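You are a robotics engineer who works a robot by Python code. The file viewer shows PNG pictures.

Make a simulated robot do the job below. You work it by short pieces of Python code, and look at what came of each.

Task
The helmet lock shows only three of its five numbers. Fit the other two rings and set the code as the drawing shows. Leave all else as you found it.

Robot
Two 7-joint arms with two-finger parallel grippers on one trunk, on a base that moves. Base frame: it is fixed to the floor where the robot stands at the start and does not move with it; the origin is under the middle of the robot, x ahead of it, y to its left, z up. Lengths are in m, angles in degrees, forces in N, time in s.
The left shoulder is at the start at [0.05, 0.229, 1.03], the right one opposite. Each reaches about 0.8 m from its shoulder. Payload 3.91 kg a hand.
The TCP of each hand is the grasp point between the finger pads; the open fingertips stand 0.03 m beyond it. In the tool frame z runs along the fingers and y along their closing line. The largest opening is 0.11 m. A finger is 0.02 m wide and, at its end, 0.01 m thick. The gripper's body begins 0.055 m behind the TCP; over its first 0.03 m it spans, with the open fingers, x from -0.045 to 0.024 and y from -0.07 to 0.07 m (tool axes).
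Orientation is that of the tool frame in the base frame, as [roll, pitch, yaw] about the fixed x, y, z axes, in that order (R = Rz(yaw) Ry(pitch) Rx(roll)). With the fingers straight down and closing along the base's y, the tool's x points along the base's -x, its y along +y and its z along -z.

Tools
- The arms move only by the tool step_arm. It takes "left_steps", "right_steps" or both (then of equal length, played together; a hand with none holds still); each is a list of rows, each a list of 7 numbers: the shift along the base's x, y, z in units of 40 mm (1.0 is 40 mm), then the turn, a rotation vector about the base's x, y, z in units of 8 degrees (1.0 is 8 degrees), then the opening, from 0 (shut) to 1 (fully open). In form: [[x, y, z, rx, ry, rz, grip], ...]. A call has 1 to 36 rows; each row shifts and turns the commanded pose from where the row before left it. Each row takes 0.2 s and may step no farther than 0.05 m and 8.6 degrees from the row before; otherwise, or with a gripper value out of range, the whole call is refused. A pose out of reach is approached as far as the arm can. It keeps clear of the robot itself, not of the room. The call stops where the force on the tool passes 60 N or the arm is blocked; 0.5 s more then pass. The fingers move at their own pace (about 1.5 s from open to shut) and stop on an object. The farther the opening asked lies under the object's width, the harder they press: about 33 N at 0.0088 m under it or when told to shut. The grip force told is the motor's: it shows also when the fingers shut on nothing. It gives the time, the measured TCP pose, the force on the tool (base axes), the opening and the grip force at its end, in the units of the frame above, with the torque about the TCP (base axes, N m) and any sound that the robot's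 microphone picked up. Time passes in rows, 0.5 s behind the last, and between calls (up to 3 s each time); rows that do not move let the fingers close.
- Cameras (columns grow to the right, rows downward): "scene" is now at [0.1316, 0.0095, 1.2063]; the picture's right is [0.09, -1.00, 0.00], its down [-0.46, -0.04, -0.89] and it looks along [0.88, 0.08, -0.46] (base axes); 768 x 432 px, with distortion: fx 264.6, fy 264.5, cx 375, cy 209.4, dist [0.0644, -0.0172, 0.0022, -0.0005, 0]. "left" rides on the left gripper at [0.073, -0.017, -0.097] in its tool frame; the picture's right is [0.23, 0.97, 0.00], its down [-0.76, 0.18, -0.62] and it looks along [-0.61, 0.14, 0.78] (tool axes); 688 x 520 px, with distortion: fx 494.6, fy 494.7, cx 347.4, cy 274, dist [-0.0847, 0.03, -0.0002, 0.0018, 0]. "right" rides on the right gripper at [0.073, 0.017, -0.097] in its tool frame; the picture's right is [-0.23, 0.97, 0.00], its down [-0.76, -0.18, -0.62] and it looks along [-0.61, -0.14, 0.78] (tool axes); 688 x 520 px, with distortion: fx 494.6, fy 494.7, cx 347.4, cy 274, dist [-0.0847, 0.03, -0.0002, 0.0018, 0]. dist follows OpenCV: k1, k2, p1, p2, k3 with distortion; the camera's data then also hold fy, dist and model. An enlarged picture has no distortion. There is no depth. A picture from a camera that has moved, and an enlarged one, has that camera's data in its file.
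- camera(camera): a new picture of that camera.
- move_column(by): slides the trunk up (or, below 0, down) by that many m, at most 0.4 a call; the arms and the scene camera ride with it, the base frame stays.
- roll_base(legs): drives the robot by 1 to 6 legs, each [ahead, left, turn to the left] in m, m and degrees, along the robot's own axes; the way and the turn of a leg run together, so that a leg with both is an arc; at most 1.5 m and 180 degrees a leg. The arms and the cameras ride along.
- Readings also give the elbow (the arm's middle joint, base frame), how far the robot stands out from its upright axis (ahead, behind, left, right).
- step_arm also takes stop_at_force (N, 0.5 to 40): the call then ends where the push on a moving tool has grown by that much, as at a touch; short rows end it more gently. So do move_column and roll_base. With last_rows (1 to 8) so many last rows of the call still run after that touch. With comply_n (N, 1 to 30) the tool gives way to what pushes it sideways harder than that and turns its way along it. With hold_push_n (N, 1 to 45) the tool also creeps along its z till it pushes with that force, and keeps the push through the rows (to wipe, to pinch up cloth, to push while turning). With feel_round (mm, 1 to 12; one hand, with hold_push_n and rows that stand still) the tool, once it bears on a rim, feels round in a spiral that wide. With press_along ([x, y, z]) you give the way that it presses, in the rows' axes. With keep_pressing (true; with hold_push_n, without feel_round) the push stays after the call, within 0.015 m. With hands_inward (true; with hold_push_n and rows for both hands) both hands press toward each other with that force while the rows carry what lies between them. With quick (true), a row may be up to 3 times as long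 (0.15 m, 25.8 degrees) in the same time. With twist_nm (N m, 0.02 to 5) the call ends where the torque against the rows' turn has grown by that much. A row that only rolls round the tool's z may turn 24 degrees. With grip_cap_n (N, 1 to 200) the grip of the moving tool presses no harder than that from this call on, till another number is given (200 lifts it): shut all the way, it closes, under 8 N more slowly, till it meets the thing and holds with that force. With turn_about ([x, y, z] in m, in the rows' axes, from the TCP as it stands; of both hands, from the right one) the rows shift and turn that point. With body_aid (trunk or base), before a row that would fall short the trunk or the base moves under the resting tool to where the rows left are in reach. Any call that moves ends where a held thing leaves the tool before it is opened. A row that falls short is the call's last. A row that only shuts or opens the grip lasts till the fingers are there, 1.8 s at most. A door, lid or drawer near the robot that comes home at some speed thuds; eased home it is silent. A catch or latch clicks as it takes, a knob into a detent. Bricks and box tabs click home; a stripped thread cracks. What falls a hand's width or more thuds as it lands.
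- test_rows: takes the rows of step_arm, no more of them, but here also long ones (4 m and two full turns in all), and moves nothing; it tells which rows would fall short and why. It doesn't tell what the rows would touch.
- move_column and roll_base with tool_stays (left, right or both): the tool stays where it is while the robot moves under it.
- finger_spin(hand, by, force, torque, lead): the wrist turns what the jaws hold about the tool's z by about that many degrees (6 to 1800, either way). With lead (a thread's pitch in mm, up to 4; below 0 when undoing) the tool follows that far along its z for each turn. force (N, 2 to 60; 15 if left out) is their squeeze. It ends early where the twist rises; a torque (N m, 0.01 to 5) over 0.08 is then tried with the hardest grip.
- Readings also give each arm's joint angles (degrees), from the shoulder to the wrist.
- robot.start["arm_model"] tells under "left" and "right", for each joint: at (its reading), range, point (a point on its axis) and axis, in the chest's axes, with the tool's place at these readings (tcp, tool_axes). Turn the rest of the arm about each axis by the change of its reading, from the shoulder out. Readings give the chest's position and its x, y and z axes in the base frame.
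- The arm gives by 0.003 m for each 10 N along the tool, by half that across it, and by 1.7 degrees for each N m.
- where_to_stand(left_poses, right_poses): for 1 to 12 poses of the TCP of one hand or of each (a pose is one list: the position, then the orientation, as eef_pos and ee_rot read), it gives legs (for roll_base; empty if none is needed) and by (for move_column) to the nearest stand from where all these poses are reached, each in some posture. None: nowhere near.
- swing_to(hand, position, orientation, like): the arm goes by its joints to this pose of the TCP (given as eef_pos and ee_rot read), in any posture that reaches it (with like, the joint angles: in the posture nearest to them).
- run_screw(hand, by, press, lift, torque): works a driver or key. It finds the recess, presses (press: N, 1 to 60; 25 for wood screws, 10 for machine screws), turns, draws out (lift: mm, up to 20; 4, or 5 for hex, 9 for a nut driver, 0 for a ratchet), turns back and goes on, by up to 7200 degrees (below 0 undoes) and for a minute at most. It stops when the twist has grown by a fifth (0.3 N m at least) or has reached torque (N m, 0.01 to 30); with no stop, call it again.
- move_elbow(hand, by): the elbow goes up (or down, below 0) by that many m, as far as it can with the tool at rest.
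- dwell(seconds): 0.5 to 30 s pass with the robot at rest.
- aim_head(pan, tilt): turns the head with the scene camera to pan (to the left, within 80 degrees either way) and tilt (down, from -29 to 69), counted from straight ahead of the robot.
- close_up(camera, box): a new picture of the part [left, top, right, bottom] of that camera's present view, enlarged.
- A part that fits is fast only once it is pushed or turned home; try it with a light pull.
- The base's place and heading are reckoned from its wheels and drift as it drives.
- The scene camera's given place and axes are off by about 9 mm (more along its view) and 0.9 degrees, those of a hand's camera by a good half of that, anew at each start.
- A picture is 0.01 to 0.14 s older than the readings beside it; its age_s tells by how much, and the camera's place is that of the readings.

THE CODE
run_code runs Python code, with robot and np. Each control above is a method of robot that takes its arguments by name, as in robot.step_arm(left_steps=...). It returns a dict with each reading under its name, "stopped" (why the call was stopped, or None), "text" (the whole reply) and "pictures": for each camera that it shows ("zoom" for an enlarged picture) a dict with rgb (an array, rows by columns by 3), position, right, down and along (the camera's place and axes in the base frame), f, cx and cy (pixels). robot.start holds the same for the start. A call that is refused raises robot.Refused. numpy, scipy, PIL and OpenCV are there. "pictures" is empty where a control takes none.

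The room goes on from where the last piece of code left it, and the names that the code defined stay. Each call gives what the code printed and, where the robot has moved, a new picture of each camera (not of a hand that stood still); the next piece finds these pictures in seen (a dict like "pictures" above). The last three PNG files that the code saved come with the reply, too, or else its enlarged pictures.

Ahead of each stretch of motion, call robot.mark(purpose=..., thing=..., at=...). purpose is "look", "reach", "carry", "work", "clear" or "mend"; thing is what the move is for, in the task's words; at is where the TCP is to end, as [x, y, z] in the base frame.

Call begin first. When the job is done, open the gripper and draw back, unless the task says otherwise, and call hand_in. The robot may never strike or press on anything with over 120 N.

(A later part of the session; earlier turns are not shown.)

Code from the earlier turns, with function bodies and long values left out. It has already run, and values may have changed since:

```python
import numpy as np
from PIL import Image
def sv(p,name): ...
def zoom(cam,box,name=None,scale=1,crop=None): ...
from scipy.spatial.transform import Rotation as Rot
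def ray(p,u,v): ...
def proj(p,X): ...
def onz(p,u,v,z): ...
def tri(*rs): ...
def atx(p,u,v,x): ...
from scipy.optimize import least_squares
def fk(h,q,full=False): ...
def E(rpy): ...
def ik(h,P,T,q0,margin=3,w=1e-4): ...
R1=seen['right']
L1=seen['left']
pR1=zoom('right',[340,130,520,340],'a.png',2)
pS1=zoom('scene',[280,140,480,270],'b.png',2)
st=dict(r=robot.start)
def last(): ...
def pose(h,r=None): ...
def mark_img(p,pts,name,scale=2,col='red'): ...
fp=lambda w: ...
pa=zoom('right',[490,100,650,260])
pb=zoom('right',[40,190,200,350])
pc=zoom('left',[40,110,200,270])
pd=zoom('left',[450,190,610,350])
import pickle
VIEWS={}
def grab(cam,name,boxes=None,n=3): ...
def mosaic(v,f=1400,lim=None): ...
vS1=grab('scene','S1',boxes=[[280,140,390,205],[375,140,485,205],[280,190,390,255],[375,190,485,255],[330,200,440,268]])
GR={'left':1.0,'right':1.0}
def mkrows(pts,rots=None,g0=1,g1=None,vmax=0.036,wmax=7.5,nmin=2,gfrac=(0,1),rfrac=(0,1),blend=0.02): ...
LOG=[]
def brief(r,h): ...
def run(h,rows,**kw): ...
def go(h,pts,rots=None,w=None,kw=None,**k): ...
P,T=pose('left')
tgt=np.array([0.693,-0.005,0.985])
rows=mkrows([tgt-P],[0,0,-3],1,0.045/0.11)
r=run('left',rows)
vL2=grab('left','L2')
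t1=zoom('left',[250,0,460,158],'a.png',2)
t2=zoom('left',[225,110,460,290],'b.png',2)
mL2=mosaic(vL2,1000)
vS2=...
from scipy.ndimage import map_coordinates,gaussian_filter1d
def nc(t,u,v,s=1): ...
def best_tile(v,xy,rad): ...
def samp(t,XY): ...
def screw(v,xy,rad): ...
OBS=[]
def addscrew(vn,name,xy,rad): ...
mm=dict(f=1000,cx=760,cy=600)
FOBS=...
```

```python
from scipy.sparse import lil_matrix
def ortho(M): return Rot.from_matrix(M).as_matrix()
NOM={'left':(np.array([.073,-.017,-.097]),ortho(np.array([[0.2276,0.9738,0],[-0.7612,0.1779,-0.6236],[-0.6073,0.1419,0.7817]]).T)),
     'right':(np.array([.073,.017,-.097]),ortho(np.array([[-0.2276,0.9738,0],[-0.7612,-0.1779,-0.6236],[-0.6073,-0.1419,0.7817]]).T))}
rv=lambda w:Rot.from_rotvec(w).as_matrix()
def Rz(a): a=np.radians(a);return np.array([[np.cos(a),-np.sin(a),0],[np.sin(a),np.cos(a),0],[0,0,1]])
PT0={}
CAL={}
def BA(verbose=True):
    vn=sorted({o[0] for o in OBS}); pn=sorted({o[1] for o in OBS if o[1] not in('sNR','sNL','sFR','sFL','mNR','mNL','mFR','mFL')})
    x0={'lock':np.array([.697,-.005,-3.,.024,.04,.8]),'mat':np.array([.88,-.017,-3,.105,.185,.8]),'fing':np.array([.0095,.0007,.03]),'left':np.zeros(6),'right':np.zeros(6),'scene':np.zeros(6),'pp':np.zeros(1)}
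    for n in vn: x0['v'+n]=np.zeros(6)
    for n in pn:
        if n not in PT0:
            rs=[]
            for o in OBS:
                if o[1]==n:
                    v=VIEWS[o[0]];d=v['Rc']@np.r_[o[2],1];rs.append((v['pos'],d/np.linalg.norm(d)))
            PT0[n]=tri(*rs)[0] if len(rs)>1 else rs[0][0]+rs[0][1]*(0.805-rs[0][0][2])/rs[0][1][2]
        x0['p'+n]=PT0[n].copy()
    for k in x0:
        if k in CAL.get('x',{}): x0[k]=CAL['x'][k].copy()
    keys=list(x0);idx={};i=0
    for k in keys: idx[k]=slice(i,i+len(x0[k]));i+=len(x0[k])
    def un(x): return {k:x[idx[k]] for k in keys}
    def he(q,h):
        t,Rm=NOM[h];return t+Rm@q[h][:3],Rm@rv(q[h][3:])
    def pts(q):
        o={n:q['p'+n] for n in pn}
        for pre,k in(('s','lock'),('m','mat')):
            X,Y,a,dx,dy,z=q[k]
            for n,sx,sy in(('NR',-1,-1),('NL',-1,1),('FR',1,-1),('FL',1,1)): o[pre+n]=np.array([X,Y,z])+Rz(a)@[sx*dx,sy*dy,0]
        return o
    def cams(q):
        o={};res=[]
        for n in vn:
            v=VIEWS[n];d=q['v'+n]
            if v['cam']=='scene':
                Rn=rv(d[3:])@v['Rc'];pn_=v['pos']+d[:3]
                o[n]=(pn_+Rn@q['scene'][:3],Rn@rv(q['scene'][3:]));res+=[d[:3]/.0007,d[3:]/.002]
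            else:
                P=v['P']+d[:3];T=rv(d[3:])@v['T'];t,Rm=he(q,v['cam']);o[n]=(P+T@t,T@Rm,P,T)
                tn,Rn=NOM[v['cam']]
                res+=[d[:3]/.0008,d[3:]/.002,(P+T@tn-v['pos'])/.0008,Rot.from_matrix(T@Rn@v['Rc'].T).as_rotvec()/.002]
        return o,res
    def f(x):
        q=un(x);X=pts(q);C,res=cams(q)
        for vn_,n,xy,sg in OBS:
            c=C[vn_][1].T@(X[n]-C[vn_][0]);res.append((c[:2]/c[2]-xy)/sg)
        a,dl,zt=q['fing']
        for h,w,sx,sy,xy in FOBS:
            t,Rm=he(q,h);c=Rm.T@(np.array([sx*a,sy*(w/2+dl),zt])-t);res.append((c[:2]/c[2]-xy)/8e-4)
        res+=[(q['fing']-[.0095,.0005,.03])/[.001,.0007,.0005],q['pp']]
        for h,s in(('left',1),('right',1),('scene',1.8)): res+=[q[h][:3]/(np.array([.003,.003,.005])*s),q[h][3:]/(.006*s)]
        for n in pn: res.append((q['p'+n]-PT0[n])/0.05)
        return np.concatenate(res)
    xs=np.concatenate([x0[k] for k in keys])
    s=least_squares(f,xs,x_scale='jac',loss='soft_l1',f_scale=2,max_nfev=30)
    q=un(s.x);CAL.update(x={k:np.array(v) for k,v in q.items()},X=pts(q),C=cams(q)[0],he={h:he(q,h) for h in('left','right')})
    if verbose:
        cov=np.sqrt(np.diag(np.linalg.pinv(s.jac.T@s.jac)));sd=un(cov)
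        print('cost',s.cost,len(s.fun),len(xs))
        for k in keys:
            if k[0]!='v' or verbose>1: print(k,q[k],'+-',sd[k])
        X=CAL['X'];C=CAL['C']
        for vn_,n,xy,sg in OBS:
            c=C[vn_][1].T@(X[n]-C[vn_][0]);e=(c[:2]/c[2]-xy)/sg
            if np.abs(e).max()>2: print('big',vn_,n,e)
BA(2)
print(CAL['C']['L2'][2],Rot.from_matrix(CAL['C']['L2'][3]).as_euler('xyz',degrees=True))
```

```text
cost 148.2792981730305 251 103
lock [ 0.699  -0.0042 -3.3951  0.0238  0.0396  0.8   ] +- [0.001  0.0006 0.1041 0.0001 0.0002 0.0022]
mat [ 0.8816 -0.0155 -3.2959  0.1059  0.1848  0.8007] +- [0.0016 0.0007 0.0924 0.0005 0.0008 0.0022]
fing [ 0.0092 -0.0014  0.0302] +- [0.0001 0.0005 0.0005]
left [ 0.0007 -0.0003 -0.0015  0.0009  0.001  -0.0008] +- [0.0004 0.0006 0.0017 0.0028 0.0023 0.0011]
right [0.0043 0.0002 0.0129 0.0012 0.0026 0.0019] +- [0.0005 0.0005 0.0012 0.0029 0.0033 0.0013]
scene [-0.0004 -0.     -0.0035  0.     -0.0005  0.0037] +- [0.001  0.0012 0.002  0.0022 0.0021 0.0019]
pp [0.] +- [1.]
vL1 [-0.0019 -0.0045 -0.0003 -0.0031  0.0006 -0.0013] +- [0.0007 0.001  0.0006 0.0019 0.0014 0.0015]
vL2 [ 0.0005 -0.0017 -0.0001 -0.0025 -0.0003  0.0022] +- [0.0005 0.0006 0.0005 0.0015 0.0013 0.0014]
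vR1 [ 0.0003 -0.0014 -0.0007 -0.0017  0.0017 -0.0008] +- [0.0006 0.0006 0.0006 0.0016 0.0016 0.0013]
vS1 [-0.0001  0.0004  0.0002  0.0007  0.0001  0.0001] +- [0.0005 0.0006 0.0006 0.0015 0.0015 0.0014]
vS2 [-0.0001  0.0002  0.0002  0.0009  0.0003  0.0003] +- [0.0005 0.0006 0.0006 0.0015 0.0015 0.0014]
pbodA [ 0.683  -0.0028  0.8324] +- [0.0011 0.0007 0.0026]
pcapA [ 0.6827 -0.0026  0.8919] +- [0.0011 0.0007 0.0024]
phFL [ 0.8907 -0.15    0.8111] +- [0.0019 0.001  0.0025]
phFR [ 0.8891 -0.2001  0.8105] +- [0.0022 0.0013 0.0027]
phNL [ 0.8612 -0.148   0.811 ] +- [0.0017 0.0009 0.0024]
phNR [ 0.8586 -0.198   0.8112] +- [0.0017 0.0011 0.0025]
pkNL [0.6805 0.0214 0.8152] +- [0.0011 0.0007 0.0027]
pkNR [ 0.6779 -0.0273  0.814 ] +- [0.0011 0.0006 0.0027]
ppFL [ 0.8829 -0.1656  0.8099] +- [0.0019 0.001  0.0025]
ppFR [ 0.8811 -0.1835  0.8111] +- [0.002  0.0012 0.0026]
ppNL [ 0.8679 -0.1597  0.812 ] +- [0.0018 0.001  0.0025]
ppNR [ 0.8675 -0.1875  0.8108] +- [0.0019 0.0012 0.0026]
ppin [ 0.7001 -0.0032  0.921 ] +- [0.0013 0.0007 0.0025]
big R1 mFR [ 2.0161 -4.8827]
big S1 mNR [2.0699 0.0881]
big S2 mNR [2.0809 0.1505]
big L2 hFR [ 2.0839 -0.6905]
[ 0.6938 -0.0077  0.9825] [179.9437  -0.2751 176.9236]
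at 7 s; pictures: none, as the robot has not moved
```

```python
def BA(verbose=True,ff=0.01,spos=.0008,free_mat=True):
    fixed=('sNR','sNL','sFR','sFL')+(() if free_mat else('mNR','mNL','mFR','mFL'))
    vn=sorted({o[0] for o in OBS}); pn=sorted({o[1] for o in OBS if o[1] not in fixed})
    x0={'lock':np.array([.697,-.005,-3.,.024,.04,.8]),'mat':np.array([.88,-.017,-3,.105,.185,.8]),'fing':np.array([.0095,.0007,.03]),'left':np.zeros(7),'right':np.zeros(7),'scene':np.zeros(7)}
    for n in vn: x0['v'+n]=np.zeros(6)
    for n in pn:
        if n not in PT0:
            rs=[]
            for o in OBS:
                if o[1]==n:
                    v=VIEWS[o[0]];d=v['Rc']@np.r_[o[2],1];rs.append((v['pos'],d/np.linalg.norm(d)))
            PT0[n]=tri(*rs)[0] if len(rs)>2 else rs[0][0]+rs[0][1]*(0.802-rs[0][0][2])/rs[0][1][2]
        x0['p'+n]=PT0[n].copy()
    for k in x0:
        if k in CAL.get('x',{}) and len(CAL['x'][k])==len(x0[k]): x0[k]=CAL['x'][k].copy()
    keys=list(x0);idx={};i=0
    for k in keys: idx[k]=slice(i,i+len(x0[k]));i+=len(x0[k])
    def un(x): return {k:x[idx[k]] for k in keys}
    def he(q,h):
        t,Rm=NOM[h];return t+Rm@q[h][:3],Rm@rv(q[h][3:6])
    def pts(q):
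        o={}
        for pre,k in(('s','lock'),('m','mat')):
            X,Y,a,dx,dy,z=q[k]
            for n,sx,sy in(('NR',-1,-1),('NL',-1,1),('FR',1,-1),('FL',1,1)): o[pre+n]=np.array([X,Y,z])+Rz(a)@[sx*dx,sy*dy,0]
        o.update({n:q['p'+n] for n in pn})
        return o
    def cams(q):
        o={};res={}
        for n in vn:
            v=VIEWS[n];d=q['v'+n]
            if v['cam']=='scene':
                Rn=rv(d[3:])@v['Rc'];pn_=v['pos']+d[:3]
                o[n]=(pn_+Rn@q['scene'][:3],Rn@rv(q['scene'][3:6]));res['pose'+n]=np.r_[d[:3]/.0007,d[3:]/.002]
            else:
                P=v['P']+d[:3];T=rv(d[3:])@v['T'];t,Rm=he(q,v['cam']);o[n]=(P+T@t,T@Rm,P,T)
                tn,Rn=NOM[v['cam']]
                res['pose'+n]=np.r_[d[:3]/spos,d[3:]/.002,(P+T@tn-v['pos'])/spos,Rot.from_matrix(T@Rn@v['Rc'].T).as_rotvec()/.002]
        return o,res
    def fd(x):
        q=un(x);X=pts(q);C,res=cams(q)
        for i,(vn_,n,xy,sg) in enumerate(OBS):
            c=C[vn_][1].T@(X[n]-C[vn_][0]);res[(vn_,n,i)]=(c[:2]/c[2]*(1+q[VIEWS[vn_]['cam']][6])-xy)/sg
        a,dl,zt=q['fing']
        for i,(h,w,sx,sy,xy) in enumerate(FOBS):
            t,Rm=he(q,h);c=Rm.T@(np.array([sx*a,sy*(w/2+dl),zt])-t);res[(h,w,sx,sy,i)]=(c[:2]/c[2]*(1+q[h][6])-xy)/8e-4
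        res['fing']=(q['fing']-[.0095,.0005,.03])/[.001,.0007,.0005]
        res['mat']=(q['mat']-x0['mat'])/np.array([.1,.1,10,.1,.1,.1])
        for h,s in(('left',1),('right',1),('scene',1.8)): res[h]=np.r_[q[h][:3]/(np.array([.003,.003,.005])*s),q[h][3:6]/(.006*s),q[h][6]/ff]
        for n in pn: res['p'+n]=(q['p'+n]-PT0[n])/0.05
        if free_mat: res['flat']=np.array([X[n][2]-q['mat'][5] for n in('mNR','mNL','mFR','mFL')])/.0002
        return res
    f=lambda x:np.concatenate(list(fd(x).values()))
    xs=np.concatenate([x0[k] for k in keys])
    s=least_squares(f,xs,x_scale='jac',loss='soft_l1',f_scale=2,max_nfev=30)
    q=un(s.x);CAL.update(x={k:np.array(v) for k,v in q.items()},X=pts(q),C=cams(q)[0],he={h:he(q,h) for h in('left','right')})
    if verbose:
        cov=np.sqrt(np.diag(np.linalg.pinv(s.jac.T@s.jac)));sd=un(cov)
        print('cost',s.cost,len(s.fun),len(xs))
        for k in keys:
            if k[0] not in 'vp' or verbose>1: print(k,q[k],'+-',sd[k])
        for k,e in fd(s.x).items():
            if np.abs(e).max()>2: print('big',k,np.round(e,1))
BA(1,ff=1e-5); BA(2,ff=0.02)
```

```text
cost 47.65386584192436 275 117
lock [ 0.6983 -0.0031 -3.3463  0.0242  0.0403  0.7982] +- [0.0008 0.0006 0.0947 0.0001 0.0002 0.0021]
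mat [ 0.8816 -0.0155 -3.2959  0.1059  0.1848  0.7995] +- [ 0.1     0.1    10.      0.1     0.1     0.0021]
fing [0.0095 0.0001 0.0316] +- [0.0001 0.0002 0.0012]
left [ 0.0012 -0.0006 -0.0063 -0.0006  0.0031 -0.0023  0.    ] +- [0.0004 0.0009 0.0012 0.0033 0.0021 0.0011 0.    ]
right [ 0.0047 -0.0002  0.0103  0.0011  0.0013  0.0013  0.    ] +- [0.0006 0.0008 0.0011 0.0033 0.0035 0.0013 0.    ]
scene [-0.0011  0.0006 -0.0116  0.0004 -0.0011  0.0032 -0.    ] +- [0.0013 0.0015 0.0017 0.003  0.0026 0.0019 0.    ]
big poseL1 [-0.4 -2.6  0.4 -0.3 -1.   0.   1.7  0.7  0.2 -0.1 -0.3 -0.2]
big poseL2 [ 1.4 -2.1 -0.6  0.  -0.3  0.6  0.8 -1.6 -1.4  0.1 -0.2  0.4]
big poseR1 [ 0.2 -3.3  0.  -1.1 -0.2 -0.2  1.7 -1.4 -0.1 -1.5  0.1 -0.9]
big ('left', 0.11, -1, 1, 7) [ 2.  -0.4]
big ('left', 0.045, 1, -1, 8) [3.6 0.8]
big ('left', 0.045, -1, 1, 10) [-2.4  0.6]
big fing [-0.  -0.6  3.2]
big right [ 1.6 -0.1  2.1  0.2  0.2  0.2  0. ]
cost 18.891753769262785 275 117
lock [ 0.6955 -0.0013 -3.3254  0.024   0.0399  0.8047] +- [0.001  0.0005 0.0951 0.0001 0.0002 0.0018]
mat [ 0.8816 -0.0155 -3.2959  0.1059  0.1848  0.8055] +- [ 0.1     0.1    10.      0.1     0.1     0.0018]
fing [0.0096 0.0007 0.0301] +- [0.0001 0.0001 0.0005]
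left [ 0.0006  0.0008 -0.0097 -0.      0.0067 -0.0014 -0.0002] +- [0.0004 0.0006 0.0013 0.0034 0.0022 0.0011 0.0068]
right [0.0044 0.0012 0.0071 0.0024 0.003  0.0017 0.0019] +- [0.0006 0.0006 0.0011 0.0034 0.0038 0.0014 0.0065]
scene [-0.0009 -0.0017 -0.0109 -0.0015 -0.0066  0.0045 -0.0062] +- [0.0014 0.0016 0.0048 0.0034 0.0028 0.0019 0.0083]
vL1 [-0.0009 -0.0013  0.      0.     -0.001   0.0004] +- [0.0006 0.0007 0.0006 0.0014 0.0014 0.0014]
vL2 [ 0.0004 -0.0002  0.0001  0.0004 -0.0001  0.0008] +- [0.0005 0.0005 0.0005 0.0013 0.0013 0.0012]
vR1 [-0.0008 -0.0006  0.0001  0.0004 -0.0002  0.0005] +- [0.0006 0.0006 0.0005 0.0013 0.0014 0.0012]
vS1 [ 0.      0.      0.0001  0.0001  0.0001 -0.    ] +- [0.0005 0.0006 0.0006 0.0015 0.0015 0.0014]
vS2 [-0.      0.      0.      0.0001 -0.      0.    ] +- [0.0005 0.0006 0.0006 0.0015 0.0015 0.0014]
pbodA [ 0.6792 -0.0002  0.8378] +- [0.001  0.0006 0.0023]
pcapA [ 0.6788 -0.0005  0.898 ] +- [0.0009 0.0006 0.0021]
phFL [ 0.8869 -0.1472  0.8173] +- [0.0022 0.0009 0.0023]
phFR [ 0.8837 -0.1965  0.8182] +- [0.0022 0.0012 0.0023]
phNL [ 0.8578 -0.1454  0.8168] +- [0.0019 0.0009 0.0022]
phNR [ 0.8545 -0.195   0.8175] +- [0.0019 0.0011 0.0022]
pkNL [0.6768 0.0244 0.8202] +- [0.001  0.0006 0.0023]
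pkNR [ 0.6741 -0.0247  0.8192] +- [0.001  0.0005 0.0024]
pmFL [0.997  0.1686 0.8055] +- [0.0021 0.0011 0.0018]
pmFR [ 0.9751 -0.2041  0.8055] +- [0.0022 0.0012 0.0019]
pmNL [0.7839 0.1806 0.8054] +- [0.0013 0.001  0.0018]
pmNR [ 0.7622 -0.1918  0.8055] +- [0.0012 0.0009 0.0018]
ppFL [ 0.8789 -0.1628  0.8162] +- [0.0021 0.001  0.0023]
ppFR [ 0.8764 -0.1803  0.8181] +- [0.0021 0.0011 0.0023]
ppNL [ 0.8641 -0.157   0.8183] +- [0.002  0.0009 0.0023]
ppNR [ 0.8631 -0.1844  0.8176] +- [0.002  0.0011 0.0023]
ppin [ 0.6963 -0.0012  0.9275] +- [0.0012 0.0006 0.0023]
at 7 s; pictures: none, as the robot has not moved
```

```python
class SR: pass
def GN(f,x,it=12,eps=1e-6,hub=2.5,tol=1e-7):
    x=np.array(x,float)
    for k in range(it):
        r=f(x);J=np.empty((len(r),len(x)))
        for i in range(len(x)):
            y=x.copy();y[i]+=eps;J[:,i]=(f(y)-r)/eps
        w=np.sqrt(np.minimum(1,hub/np.maximum(np.abs(r),1e-9)))
        dx=np.linalg.lstsq(J*w[:,None],-r*w,rcond=None)[0];x=x+dx
        if np.abs(J@dx).max()<0.01: break
    s=SR();s.x=x;s.fun=f(x);s.jac=J*w[:,None];s.cost=0.5*np.sum(s.fun**2);return s
_ls=least_squares
def BA2(*a,**k):
    global least_squares
    least_squares=lambda f,x,**kk:GN(f,x)
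    try: BA(*a,**k)
    finally: least_squares=_ls
BA2(2,ff=1e-5,free_mat=False)
print(CAL['C']['L2'][2],Rot.from_matrix(CAL['C']['L2'][3]).as_euler('xyz',degrees=True))
```

```text
cost 20.62230438036915 259 105
lock [ 0.6955 -0.0012 -3.343   0.024   0.04    0.8042] +- [0.0005 0.0004 0.0864 0.0001 0.0001 0.0013]
mat [ 0.8796 -0.0119 -3.3267  0.1068  0.1866  0.8053] +- [0.001  0.0005 0.0748 0.0004 0.0006 0.0013]
fing [0.0096 0.0007 0.0301] +- [0.     0.0001 0.0005]
left [ 0.0008  0.0008 -0.0097  0.0004  0.0056 -0.0015 -0.    ] +- [0.0003 0.0005 0.0006 0.0024 0.0017 0.0009 0.    ]
right [0.0046 0.0012 0.0074 0.0025 0.0022 0.0015 0.    ] +- [0.0005 0.0004 0.0005 0.0022 0.0028 0.0011 0.    ]
scene [-0.0018 -0.0011 -0.0146 -0.0005 -0.005   0.0044 -0.    ] +- [0.0009 0.001  0.0012 0.002  0.0018 0.0017 0.    ]
vL1 [-0.0009 -0.0014  0.     -0.0001 -0.001   0.0003] +- [0.0005 0.0005 0.0005 0.0013 0.0013 0.0014]
vL2 [ 0.0003  0.      0.0002  0.0005 -0.0001  0.0009] +- [0.0004 0.0004 0.0005 0.0012 0.0013 0.0011]
vR1 [-0.0007 -0.0007  0.0001  0.0003 -0.0002  0.0006] +- [0.0004 0.0005 0.0005 0.0013 0.0013 0.0012]
vS1 [ 0.      0.      0.0001  0.0001  0.     -0.    ] +- [0.0005 0.0006 0.0006 0.0015 0.0015 0.0014]
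vS2 [-0.      0.      0.      0.0001 -0.      0.    ] +- [0.0005 0.0006 0.0006 0.0015 0.0015 0.0014]
pbodA [ 0.6793 -0.      0.8371] +- [0.0007 0.0005 0.002 ]
pcapA [ 0.679  -0.0003  0.8972] +- [0.0007 0.0005 0.0018]
phFL [ 0.8871 -0.1474  0.8171] +- [0.0014 0.0008 0.0017]
phFR [ 0.8839 -0.1968  0.818 ] +- [0.0013 0.0009 0.0017]
phNL [ 0.8579 -0.1455  0.8166] +- [0.0012 0.0007 0.0016]
phNR [ 0.8547 -0.1953  0.8173] +- [0.0012 0.0009 0.0016]
pkNL [0.6768 0.0246 0.8196] +- [0.0007 0.0005 0.002 ]
pkNR [ 0.6742 -0.0247  0.8186] +- [0.0007 0.0005 0.0021]
ppFL [ 0.8791 -0.163   0.816 ] +- [0.0013 0.0008 0.0017]
ppFR [ 0.8766 -0.1805  0.8179] +- [0.0013 0.0009 0.0017]
ppNL [ 0.8642 -0.1572  0.8181] +- [0.0012 0.0008 0.0016]
ppNR [ 0.8633 -0.1846  0.8174] +- [0.0012 0.0009 0.0017]
ppin [ 0.6965 -0.001   0.9268] +- [0.0011 0.0005 0.002 ]
[ 0.6936 -0.006   0.9828] [179.7701  -0.2943 176.8541]
at 7 s; pictures: none, as the robot has not moved
```

```python
def cam(vn): return CAL['C'][vn][0],CAL['C'][vn][1]
def pj(c,X):
    d=(np.atleast_2d(X)-c[0])@c[1];return d[:,:2]/d[:,2:]
def bz(c,xy,z):
    d=c[1]@np.r_[xy,1];return c[0]+d*(z-c[0][2])/d[2]
LK=CAL['x']['lock'].copy()
def l2w(p): return np.atleast_2d(p)@Rz(LK[2]).T+[LK[0],LK[1],0]
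def w2l(p): return (np.atleast_2d(p)-[LK[0],LK[1],0])@Rz(LK[2])
def fitdec(c,obs,z0,r0=.017,fixr=False,fixc=False):
    # obs: list of (corner angle deg from the front, xy)
    def f(q):
        X=l2w([[q[0]-q[3]*np.cos(np.radians(a+q[4])),q[1]-q[3]*np.sin(np.radians(a+q[4])),q[2]] for a,_ in obs])
        return np.r_[((pj(c,X)-np.array([o[1] for o in obs]))/5e-4).ravel(),q[:2]/(1e-5 if fixc else 1e-3),(q[3]-r0)/(1e-6 if fixr else .01)]
    s=GN(f,[0,0,z0,r0,0]);return s.x,np.round(s.cost,1)
c=cam('L2')
print('cap top',fitdec(c,[(18,nc(t1,657,726,2)),(-18,nc(t1,822,767,2)),(54,nc(t1,499,790,2)),(90,nc(t2,514,190,2)),(126,nc(t2,531,328,2)),(-54,nc(t2,976,152,2)),(-90,nc(t2,979,293,2))],.905))
print('cap top',fitdec(c,[(18,nc(t1,657,726,2)),(-18,nc(t1,822,767,2)),(54,nc(t1,499,790,2)),(90,nc(t2,514,190,2)),(126,nc(t2,531,328,2)),(-54,nc(t2,976,152,2)),(-90,nc(t2,979,293,2))],.905,fixc=True))
print('cap bot',fitdec(c,[(18,nc(t1,656,671,2)),(-18,nc(t1,816,711,2)),(54,nc(t1,503,733,2))],.897,fixc=True))
print('r2 top',fitdec(c,[(18,nc(t1,651,561,2)),(-18,nc(t1,798,596,2)),(54,nc(t1,510,618,2))],.875,fixc=True))
print('r2 bot',fitdec(c,[(18,nc(t1,651,522,2)),(-18,nc(t1,795,557,2)),(54,nc(t1,513,579,2))],.867,fixc=True))
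print('r4 top',fitdec(c,[(18,nc(t1,647,478,2)),(-18,nc(t1,785,512,2)),(54,nc(t1,517,532,2))],.855,fixc=True))
print('body bot',fitdec(c,[(18,nc(t1,645,350,2)),(-18,nc(t1,766,381,2)),(54,nc(t1,526,401,2))],.82,fixc=True))
c=cam('S1')
p=zoom('scene',[352,196,400,256]); sv(p,'a.png')
im=Image.fromarray(p['rgb']).crop((200,0,568,435)).resize((1104,1305),Image.BICUBIC);im.save('a.png');pz=p
```

```text
cap top (array([-0.    ,  0.0001,  0.9051,  0.0167,  0.1125]), np.float64(2.3))
cap top (array([-0.    ,  0.    ,  0.9051,  0.0167,  0.018 ]), np.float64(4.0))
cap bot (array([ 0.    , -0.    ,  0.8958,  0.0167, -0.4705]), np.float64(0.0))
r2 top (array([ 0.    , -0.    ,  0.8739,  0.0167, -0.1576]), np.float64(0.6))
r2 bot (array([-0.    ,  0.    ,  0.8659,  0.0169, -0.4359]), np.float64(0.5))
r4 top (array([ 0.    , -0.    ,  0.8547,  0.0167, -0.0996]), np.float64(0.5))
body bot (array([-0.    ,  0.    ,  0.8198,  0.0168, -0.1715]), np.float64(0.7))
at 7 s; pictures: a.png
```

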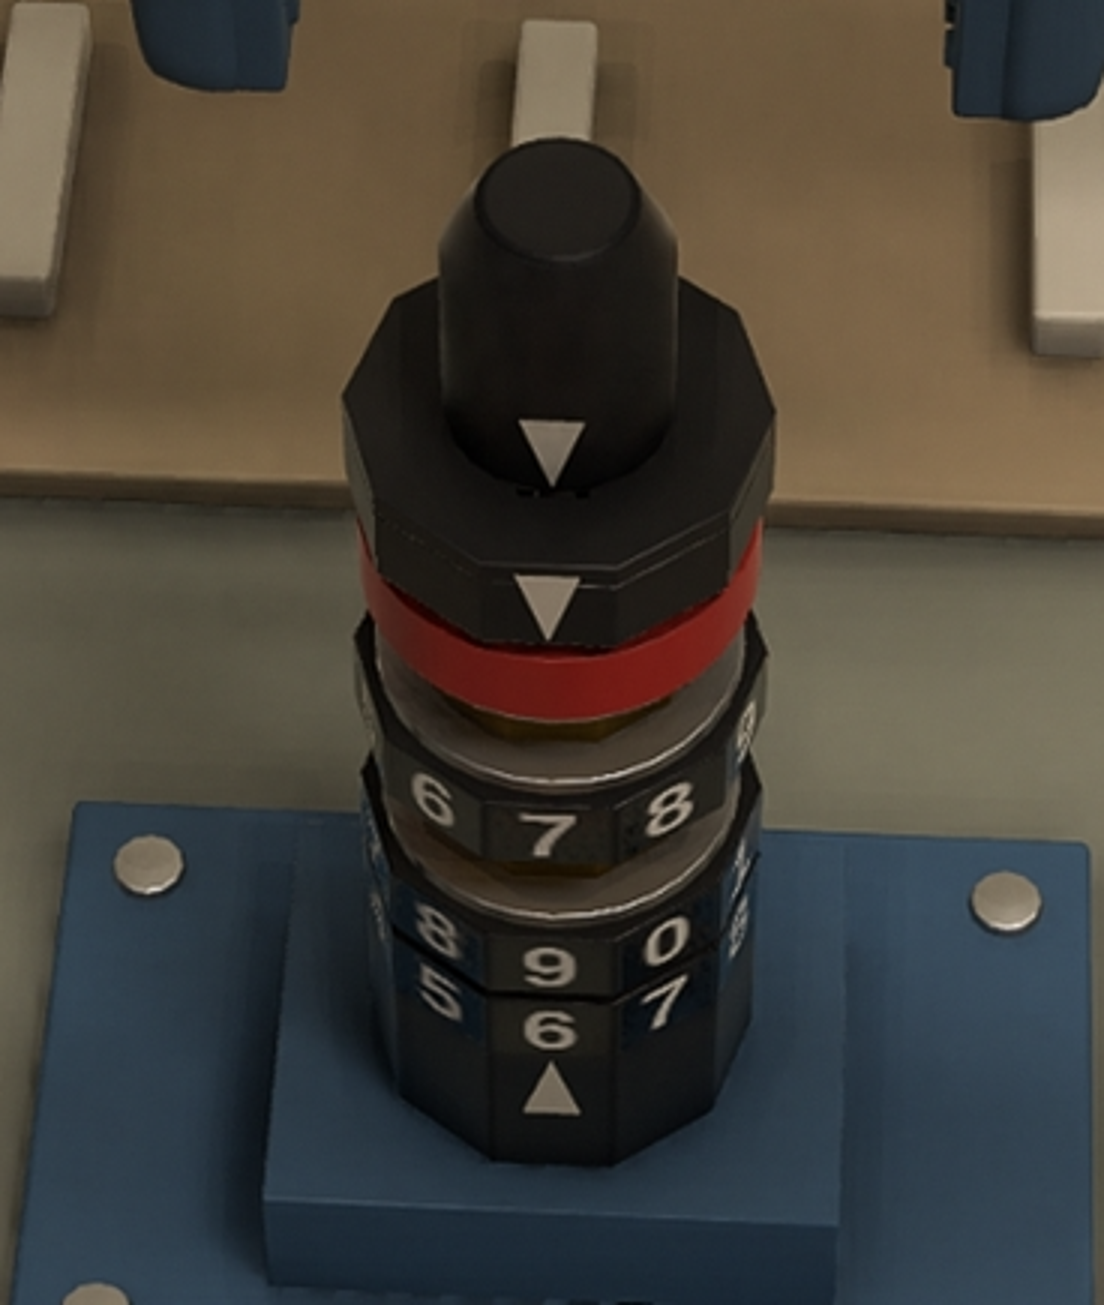

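```python
DIST={'left':L1,'right':R1}
def raw_px(h,xy):
    p=DIST[h];k1,k2,p1,p2,k3=p['dist'];x,y=xy;r2=x*x+y*y;f=1+k1*r2+k2*r2**2
    return np.array([p['cx']+p['f']*(x*f+2*p1*x*y+p2*(r2+2*x*x)),p['cy']+p['fy']*(y*f+p1*(r2+2*y*y)+2*p2*x*y)])
def boxat(h,xy,half=60):
    u,v=raw_px(h,xy);hw,hh=half,half*520/688
    u=np.clip(u,hw,688-hw);v=np.clip(v,hh,520-hh);return [u-hw,v-hh,u+hw,v+hh]
def camof(h,P,T):
    t,Rm=CAL['he'][h];return P+T@t,T@Rm
EST={}
NV=[0]
def visible(h,c,P,T,X,w):
    xy=pj(c,X)[0];d=(X-c[0])@c[1]
    if d[2]<=0: return False
    u,v=raw_px(h,xy)
    lim=(428-u*0.152 if h=='right' else 306+u*0.155)
    return 8<u<680 and 8<v<lim-6 and np.hypot(*xy)<1
def locate(h,name=None,verbose=True,extra=(),keep=True):
    """tool pose from the readings and the screws in the hand camera"""
    NV[0]+=1;name=name or h[0].upper()+'v%d'%NV[0]
    P,T=pose(h);c=camof(h,P,T);X=CAL['X'];w=st['r'][h+'_opening']
    names=[n for n in MAPS if visible(h,c,P,T,X[n],w)]
    v=grab(h,name,boxes=[boxat(h,pj(c,X[n])[0]) for n in names]+[[0,0,688,520]]+list(extra))
    tn,Rn=NOM[h]
    def fit(obs):
        def f(d):
            P_=P+d[:3];T_=rv(d[3:])@T;c=camof(h,P_,T_)
            r=[d[:3]/.0008,d[3:]/.002,(P_+T_@tn-v['pos'])/.0008,Rot.from_matrix(T_@Rn@v['Rc'].T).as_rotvec()/.002]
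            for n,xy in obs: r.append((pj(c,X[n])[0]-xy)/(2e-4 if n[0]=='s' else 5e-4))
            return np.concatenate(r)
        return GN(f,np.zeros(6))
    s=fit([]);c=camof(h,P+s.x[:3],rv(s.x[3:])@T);obs=[]
    for n in names:
        xy=pj(c,X[n])[0];dd=X[n]-c[0];dep=dd@c[1][:,2];rad=SRAD/dep*np.sqrt(abs(dd[2])/dep)
        try: sc=screw(v,xy,rad)
        except Exception as e: sc=None
        if sc is not None and sc[1]<0.028 and 0.88<sc[2]/rad<1.14 and np.linalg.norm(sc[0]-xy)<rad*1.2: obs.append((n,sc[0]))
        elif verbose>1: print('rej',n,sc and (sc[1],sc[2]/rad))
    s=fit(obs)
    while len(obs):
        e=np.abs(s.fun[12:]).reshape(-1,2).max(1)
        if e.max()<3: break
        obs.pop(int(e.argmax()));s=fit(obs)
    P_=P+s.x[:3];T_=rv(s.x[3:])@T;c=camof(h,P_,T_)
    CAL['C'][name]=(c[0],c[1],P_,T_);v['obs']=obs;v['est']=(P_,T_);EST[h]=(P_,T_,name)
    sd=np.sqrt(np.diag(np.linalg.inv(s.jac.T@s.jac)))
    if verbose: print(name,'P',np.round(P_,5),'tip(lock,mm)',np.round(w2l(P_+T_@[0,0,.03])[0]*1000,2),'rpy',np.round(rpy(T_),2),[o[0] for o in obs],'cost %.1f'%s.cost,'sd mm',np.round(sd[:3]*1000,2))
    return v
def rpy(T):
    e=Rot.from_matrix(T).as_euler('xyz',degrees=True);e[0]%=360;e[2]%=360;return e
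MAPS=['sNR','sNL','sFR','sFL','mNR','mNL','mFR','mFL'];SRAD=0.0034
def Tyaw(a): return E([180,0,180+LK[2]+a])   # a: yaw from the lock's front
def tip2tcp(tip): return np.array(tip)+[0,0,.03]
def goto(h,tip,a,via=(),w=None,kw=None,**k):
    """tip: fingertip centre (base frame); a: yaw from the lock's frame; via: fingertip places on the way"""
    P,T=EST[h][:2];Tt=Tyaw(a)
    pts=[tip2tcp(p)-P for p in list(via)+[tip]]
    r=go(h,pts,np.degrees(Rot.from_matrix(Tt@T.T).as_rotvec()),w=w,kw=kw,**k)
    EST[h]=(tip2tcp(tip),Tt,None) if not r['stopped'] else (*pose(h),None)
    return r
AX=lambda z,dx=0,dy=0:l2w([dx,dy,z])[0]
v=locate('left',verbose=2)
robot.mark(purpose='reach',thing='locking pin',at=list(tip2tcp(AX(.908))))
r=goto('left',AX(.908),0,via=[AX(.935)],w=0.028,vmax=.02,blend=.01)
v=locate('left',verbose=2)
p=zoom('left',[225,110,460,290],'a.png',2)
```

```text
Lv1 P [ 0.6935 -0.006   0.9827] tip(lock,mm) [ -1.88  -4.8  952.72] rpy [179.78  -0.28 176.84] ['sNR', 'sNL', 'sFR', 'sFL', 'mNR', 'mNL'] cost 1.3 sd mm [0.19 0.14 0.13]
left pos [ 0.6948 -0.0007  0.9404] rot [-179.8, 0.1, 176.9] F [-0.6, -0.2, -0.1] M [-0.02, 0.02, -0.01] open 0.0278 gf 0.1 stop None t 8.2 chest z 1.0966
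   > left joints allow a turn about the tool's z of: [250.0, -90.0]
Lv2 P [ 0.6938 -0.0018  0.9409] tip(lock,mm) [ -1.63  -0.77 910.95] rpy [180.16   0.06 176.9 ] ['sNR', 'sNL', 'sFR', 'sFL', 'mNL'] cost 4.4 sd mm [0.15 0.13 0.12]
at 8 s; pictures: scene, left, a.png
```

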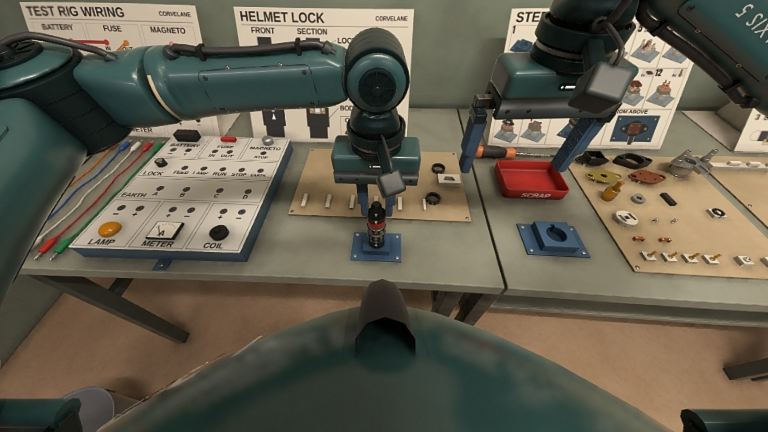

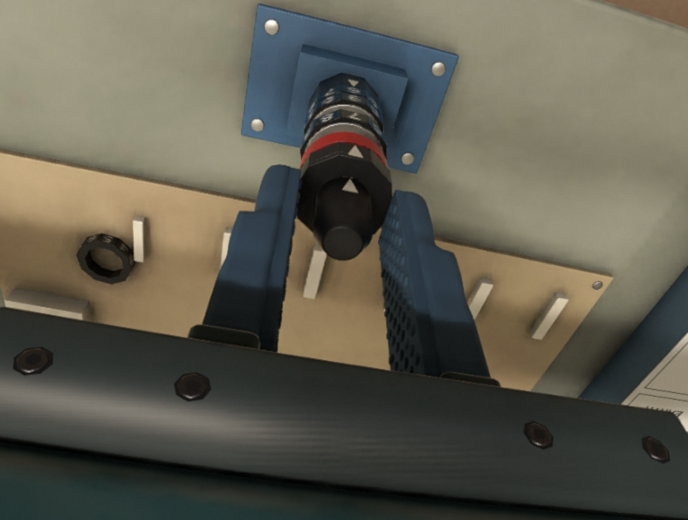

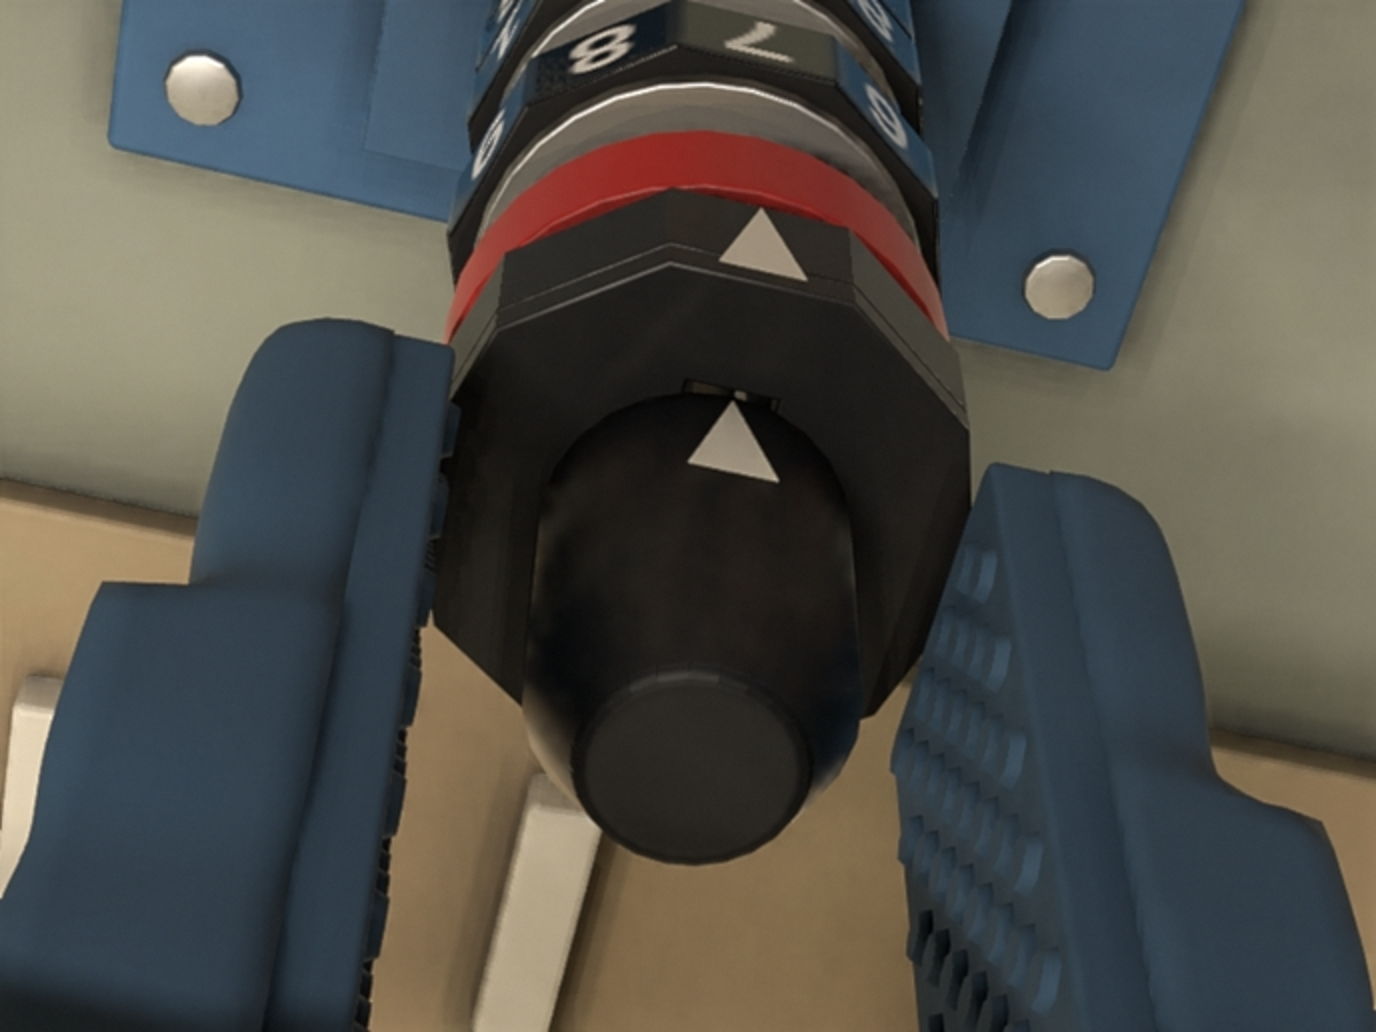

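```python
v=locate('left',verbose=2); print(v['pos'],VIEWS['Lv2']['pos'])
r=robot.camera(camera='left');print(r['text'],r['taken'])
print(st['r']['text'])
print(robot.test_rows(left_steps=[[0,0,0,0,0,0,.25]])['text'])
```

```text
Lv3 P [ 0.6938 -0.0018  0.9409] tip(lock,mm) [ -1.63  -0.77 910.95] rpy [180.16   0.05 176.9 ] ['sNR', 'sNL', 'sFR', 'sFL', 'mNL'] cost 4.3 sd mm [0.15 0.13 0.12]
[ 0.6208 -0.0148  1.0387] [ 0.6208 -0.0148  1.0387]
taken 
clock: 8.2
left_eef_pos: [0.6948, -0.0007, 0.9404]
left_ee_rot: [-179.8, 0.1, 176.9]
left_force: [-0.6, -0.2, -0.1]
left_moment: [-0.02, 0.02, -0.01]
left_opening: 0.0278
left_gripper_force: 0.1
left_joint angles: [93.1, 17.1, -87.1, 104.6, 93.8, -92.8, 84.8]
left_elbow: [0.6633, 0.2977, 1.1189]
right_eef_pos: [0.6882, -0.1788, 1.0379]
right_ee_rot: [180.0, 0.0, 179.8]
right_force: [0.5, -0.6, -0.2]
right_moment: [0.01, 0.01, 0.01]
right_opening: 0.11
right_gripper_force: 0.0
right_joint angles: [87.5, 43.4, -60.6, 115.9, -78.9, 115.5, -105.5]
right_elbow: [0.5953, -0.4317, 1.0938]
left joints allow a turn about the tool's z of: [250.0, -90.0]
trunk travel left (down, up): [-0.319, 0.184]
robot x, y, heading: [0.3121, -0.0031, 0.1]
stands out: [0.429, 0.295, 0.352, 0.499]
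chest position: [0.3097, -0.0025, 1.0966]
chest axes: [[1.0, -0.0025, 0.0], [0.0025, 1.0, 0.0], [0.0, 0.0, 1.0]]
head pan, tilt: [0.0, 50.0]
every row is in reach
at 8 s; pictures: scene, 097_zoom.png, 098_zoom.png, 099_zoom.png
```

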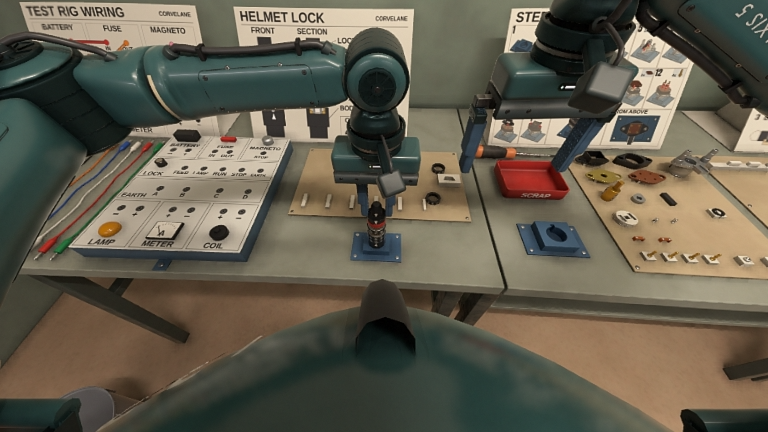

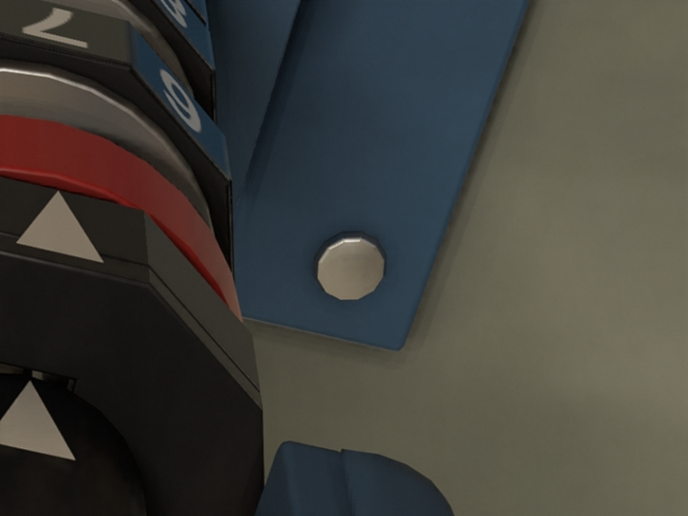

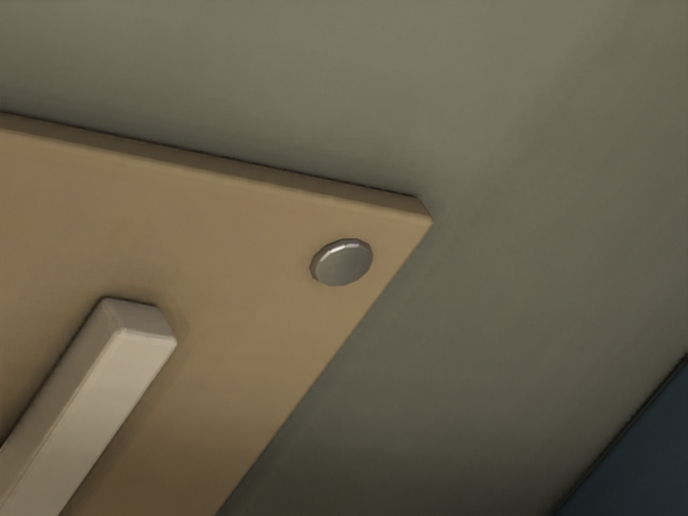

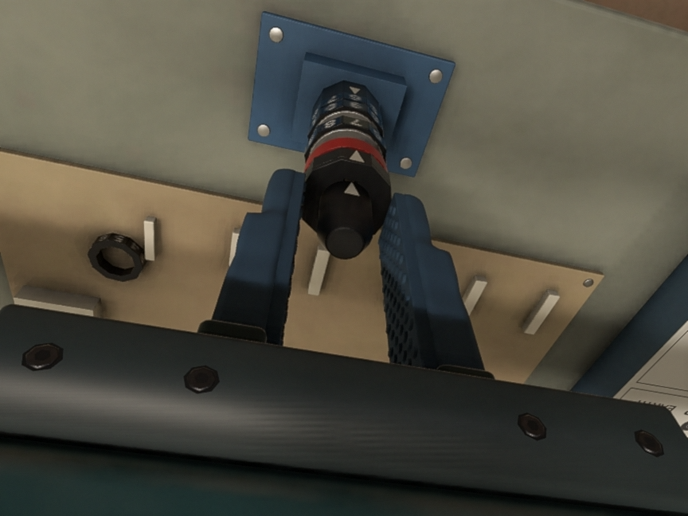

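```python
def nudge(h,d,rot=(0,0,0),n=2,w=None,extra=(),**kw):
    g=GR[h] if w is None else w/.11
    rows=[[*map(float,np.array(d)/n/.04),*map(float,np.array(rot)/n/8),float(g)] for i in range(n)]+[list(e) for e in extra]
    return run(h,rows,**kw)
def err(h,tip,a):
    P,T=EST[h][:2];return tip2tcp(tip)-P,np.degrees(Rot.from_matrix(Tyaw(a)@T.T).as_rotvec())
d,w_=err('left',AX(.908),0);print(d,w_)
r=nudge('left',d,w_,w=0.022,extra=[[0,0,0,0,0,0,0]])
v=locate('left')
p=zoom('left',[225,110,460,290],'a.png',2)
```

```text
[ 0.0017  0.0006 -0.0029] [ 0.1601  0.0455 -0.2401]
left pos [ 0.6935 -0.0004  0.9379] rot [-179.8, -0.1, 176.5] F [-0.7, 0.2, 0.1] M [0.0, 0.01, -0.04] open 0.0162 gf 33.1 stop None t 9.3 chest z 1.0966
   > left joints allow a turn about the tool's z of: [250.0, -90.0]
Lv4 P [ 0.6949 -0.0005  0.9372] tip(lock,mm) [ -0.69   0.55 907.23] rpy [180.12  -0.   176.38] ['sNR', 'sNL', 'sFR', 'sFL', 'mNL'] cost 8.8 sd mm [0.15 0.13 0.12]
at 9 s; pictures: scene, left, a.png
```

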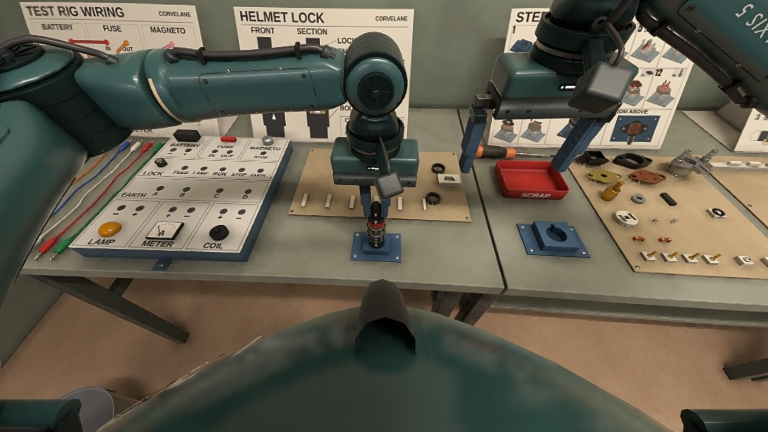

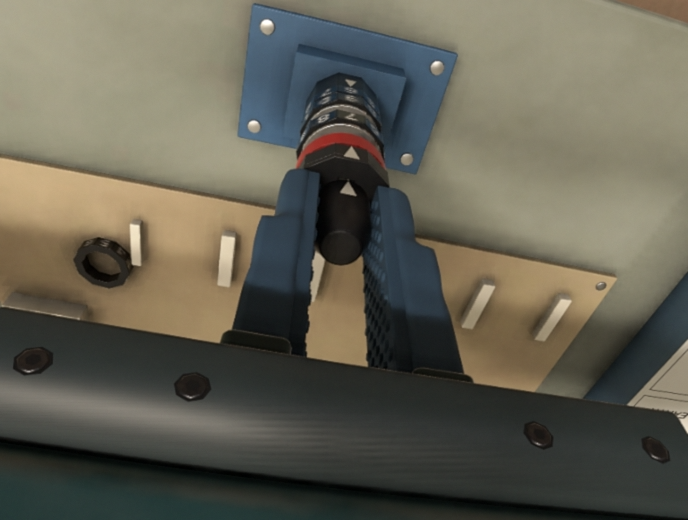

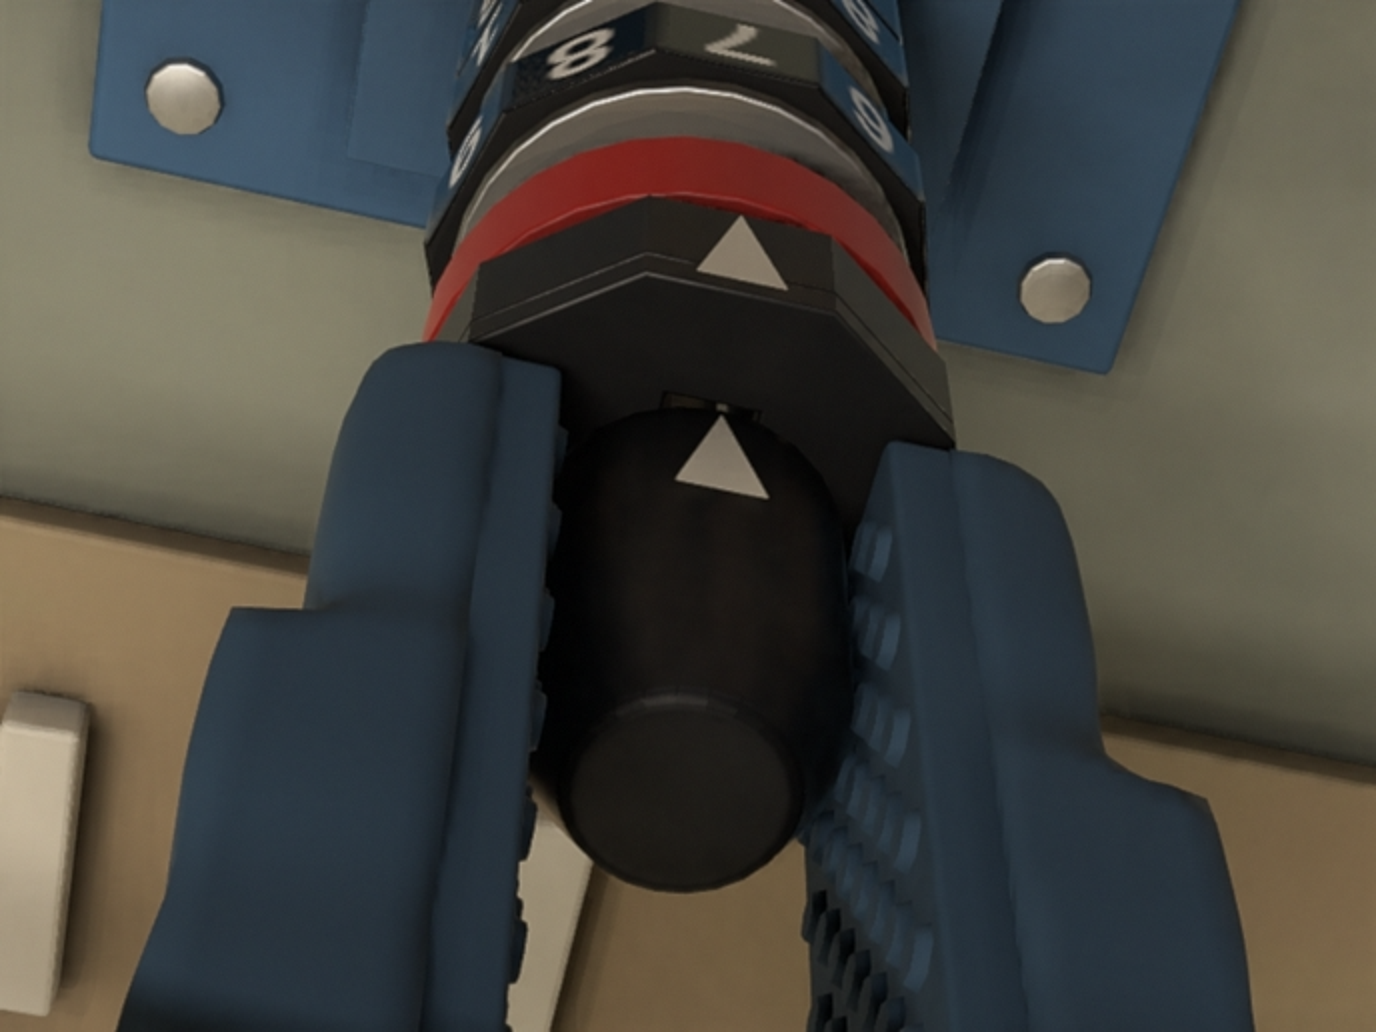

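```python
PIN_GRASP=EST['left']
robot.mark(purpose='work',thing='locking pin',at=list(EST['left'][0]+[0,0,.078]))
r=go('left',[[0,0,.078]],vmax=.01,kw=dict(stop_at_force=12))
v=locate('left')
p=zoom('left',[250,30,450,280],'a.png',2)
p=zoom('scene',[345,170,410,256],'b.png',2)
```

```text
left pos [ 0.6969 -0.0004  1.0145] rot [-179.8, 0.0, 176.5] F [0.4, -0.4, 0.6] M [-0.02, -0.01, -0.01] open 0.0162 gf 32.8 stop None t 13.0 chest z 1.0966
   > left joints allow a turn about the tool's z of: [250.0, -90.0]
Lv5 P [ 0.6967 -0.0001  1.0149] tip(lock,mm) [  1.11   1.09 984.9 ] rpy [180.17  -0.02 176.39] ['sNL', 'sFR', 'sFL', 'mNR', 'mNL'] cost 1.8 sd mm [0.23 0.18 0.17]
at 13 s; pictures: scene, left, a.png, b.png
```

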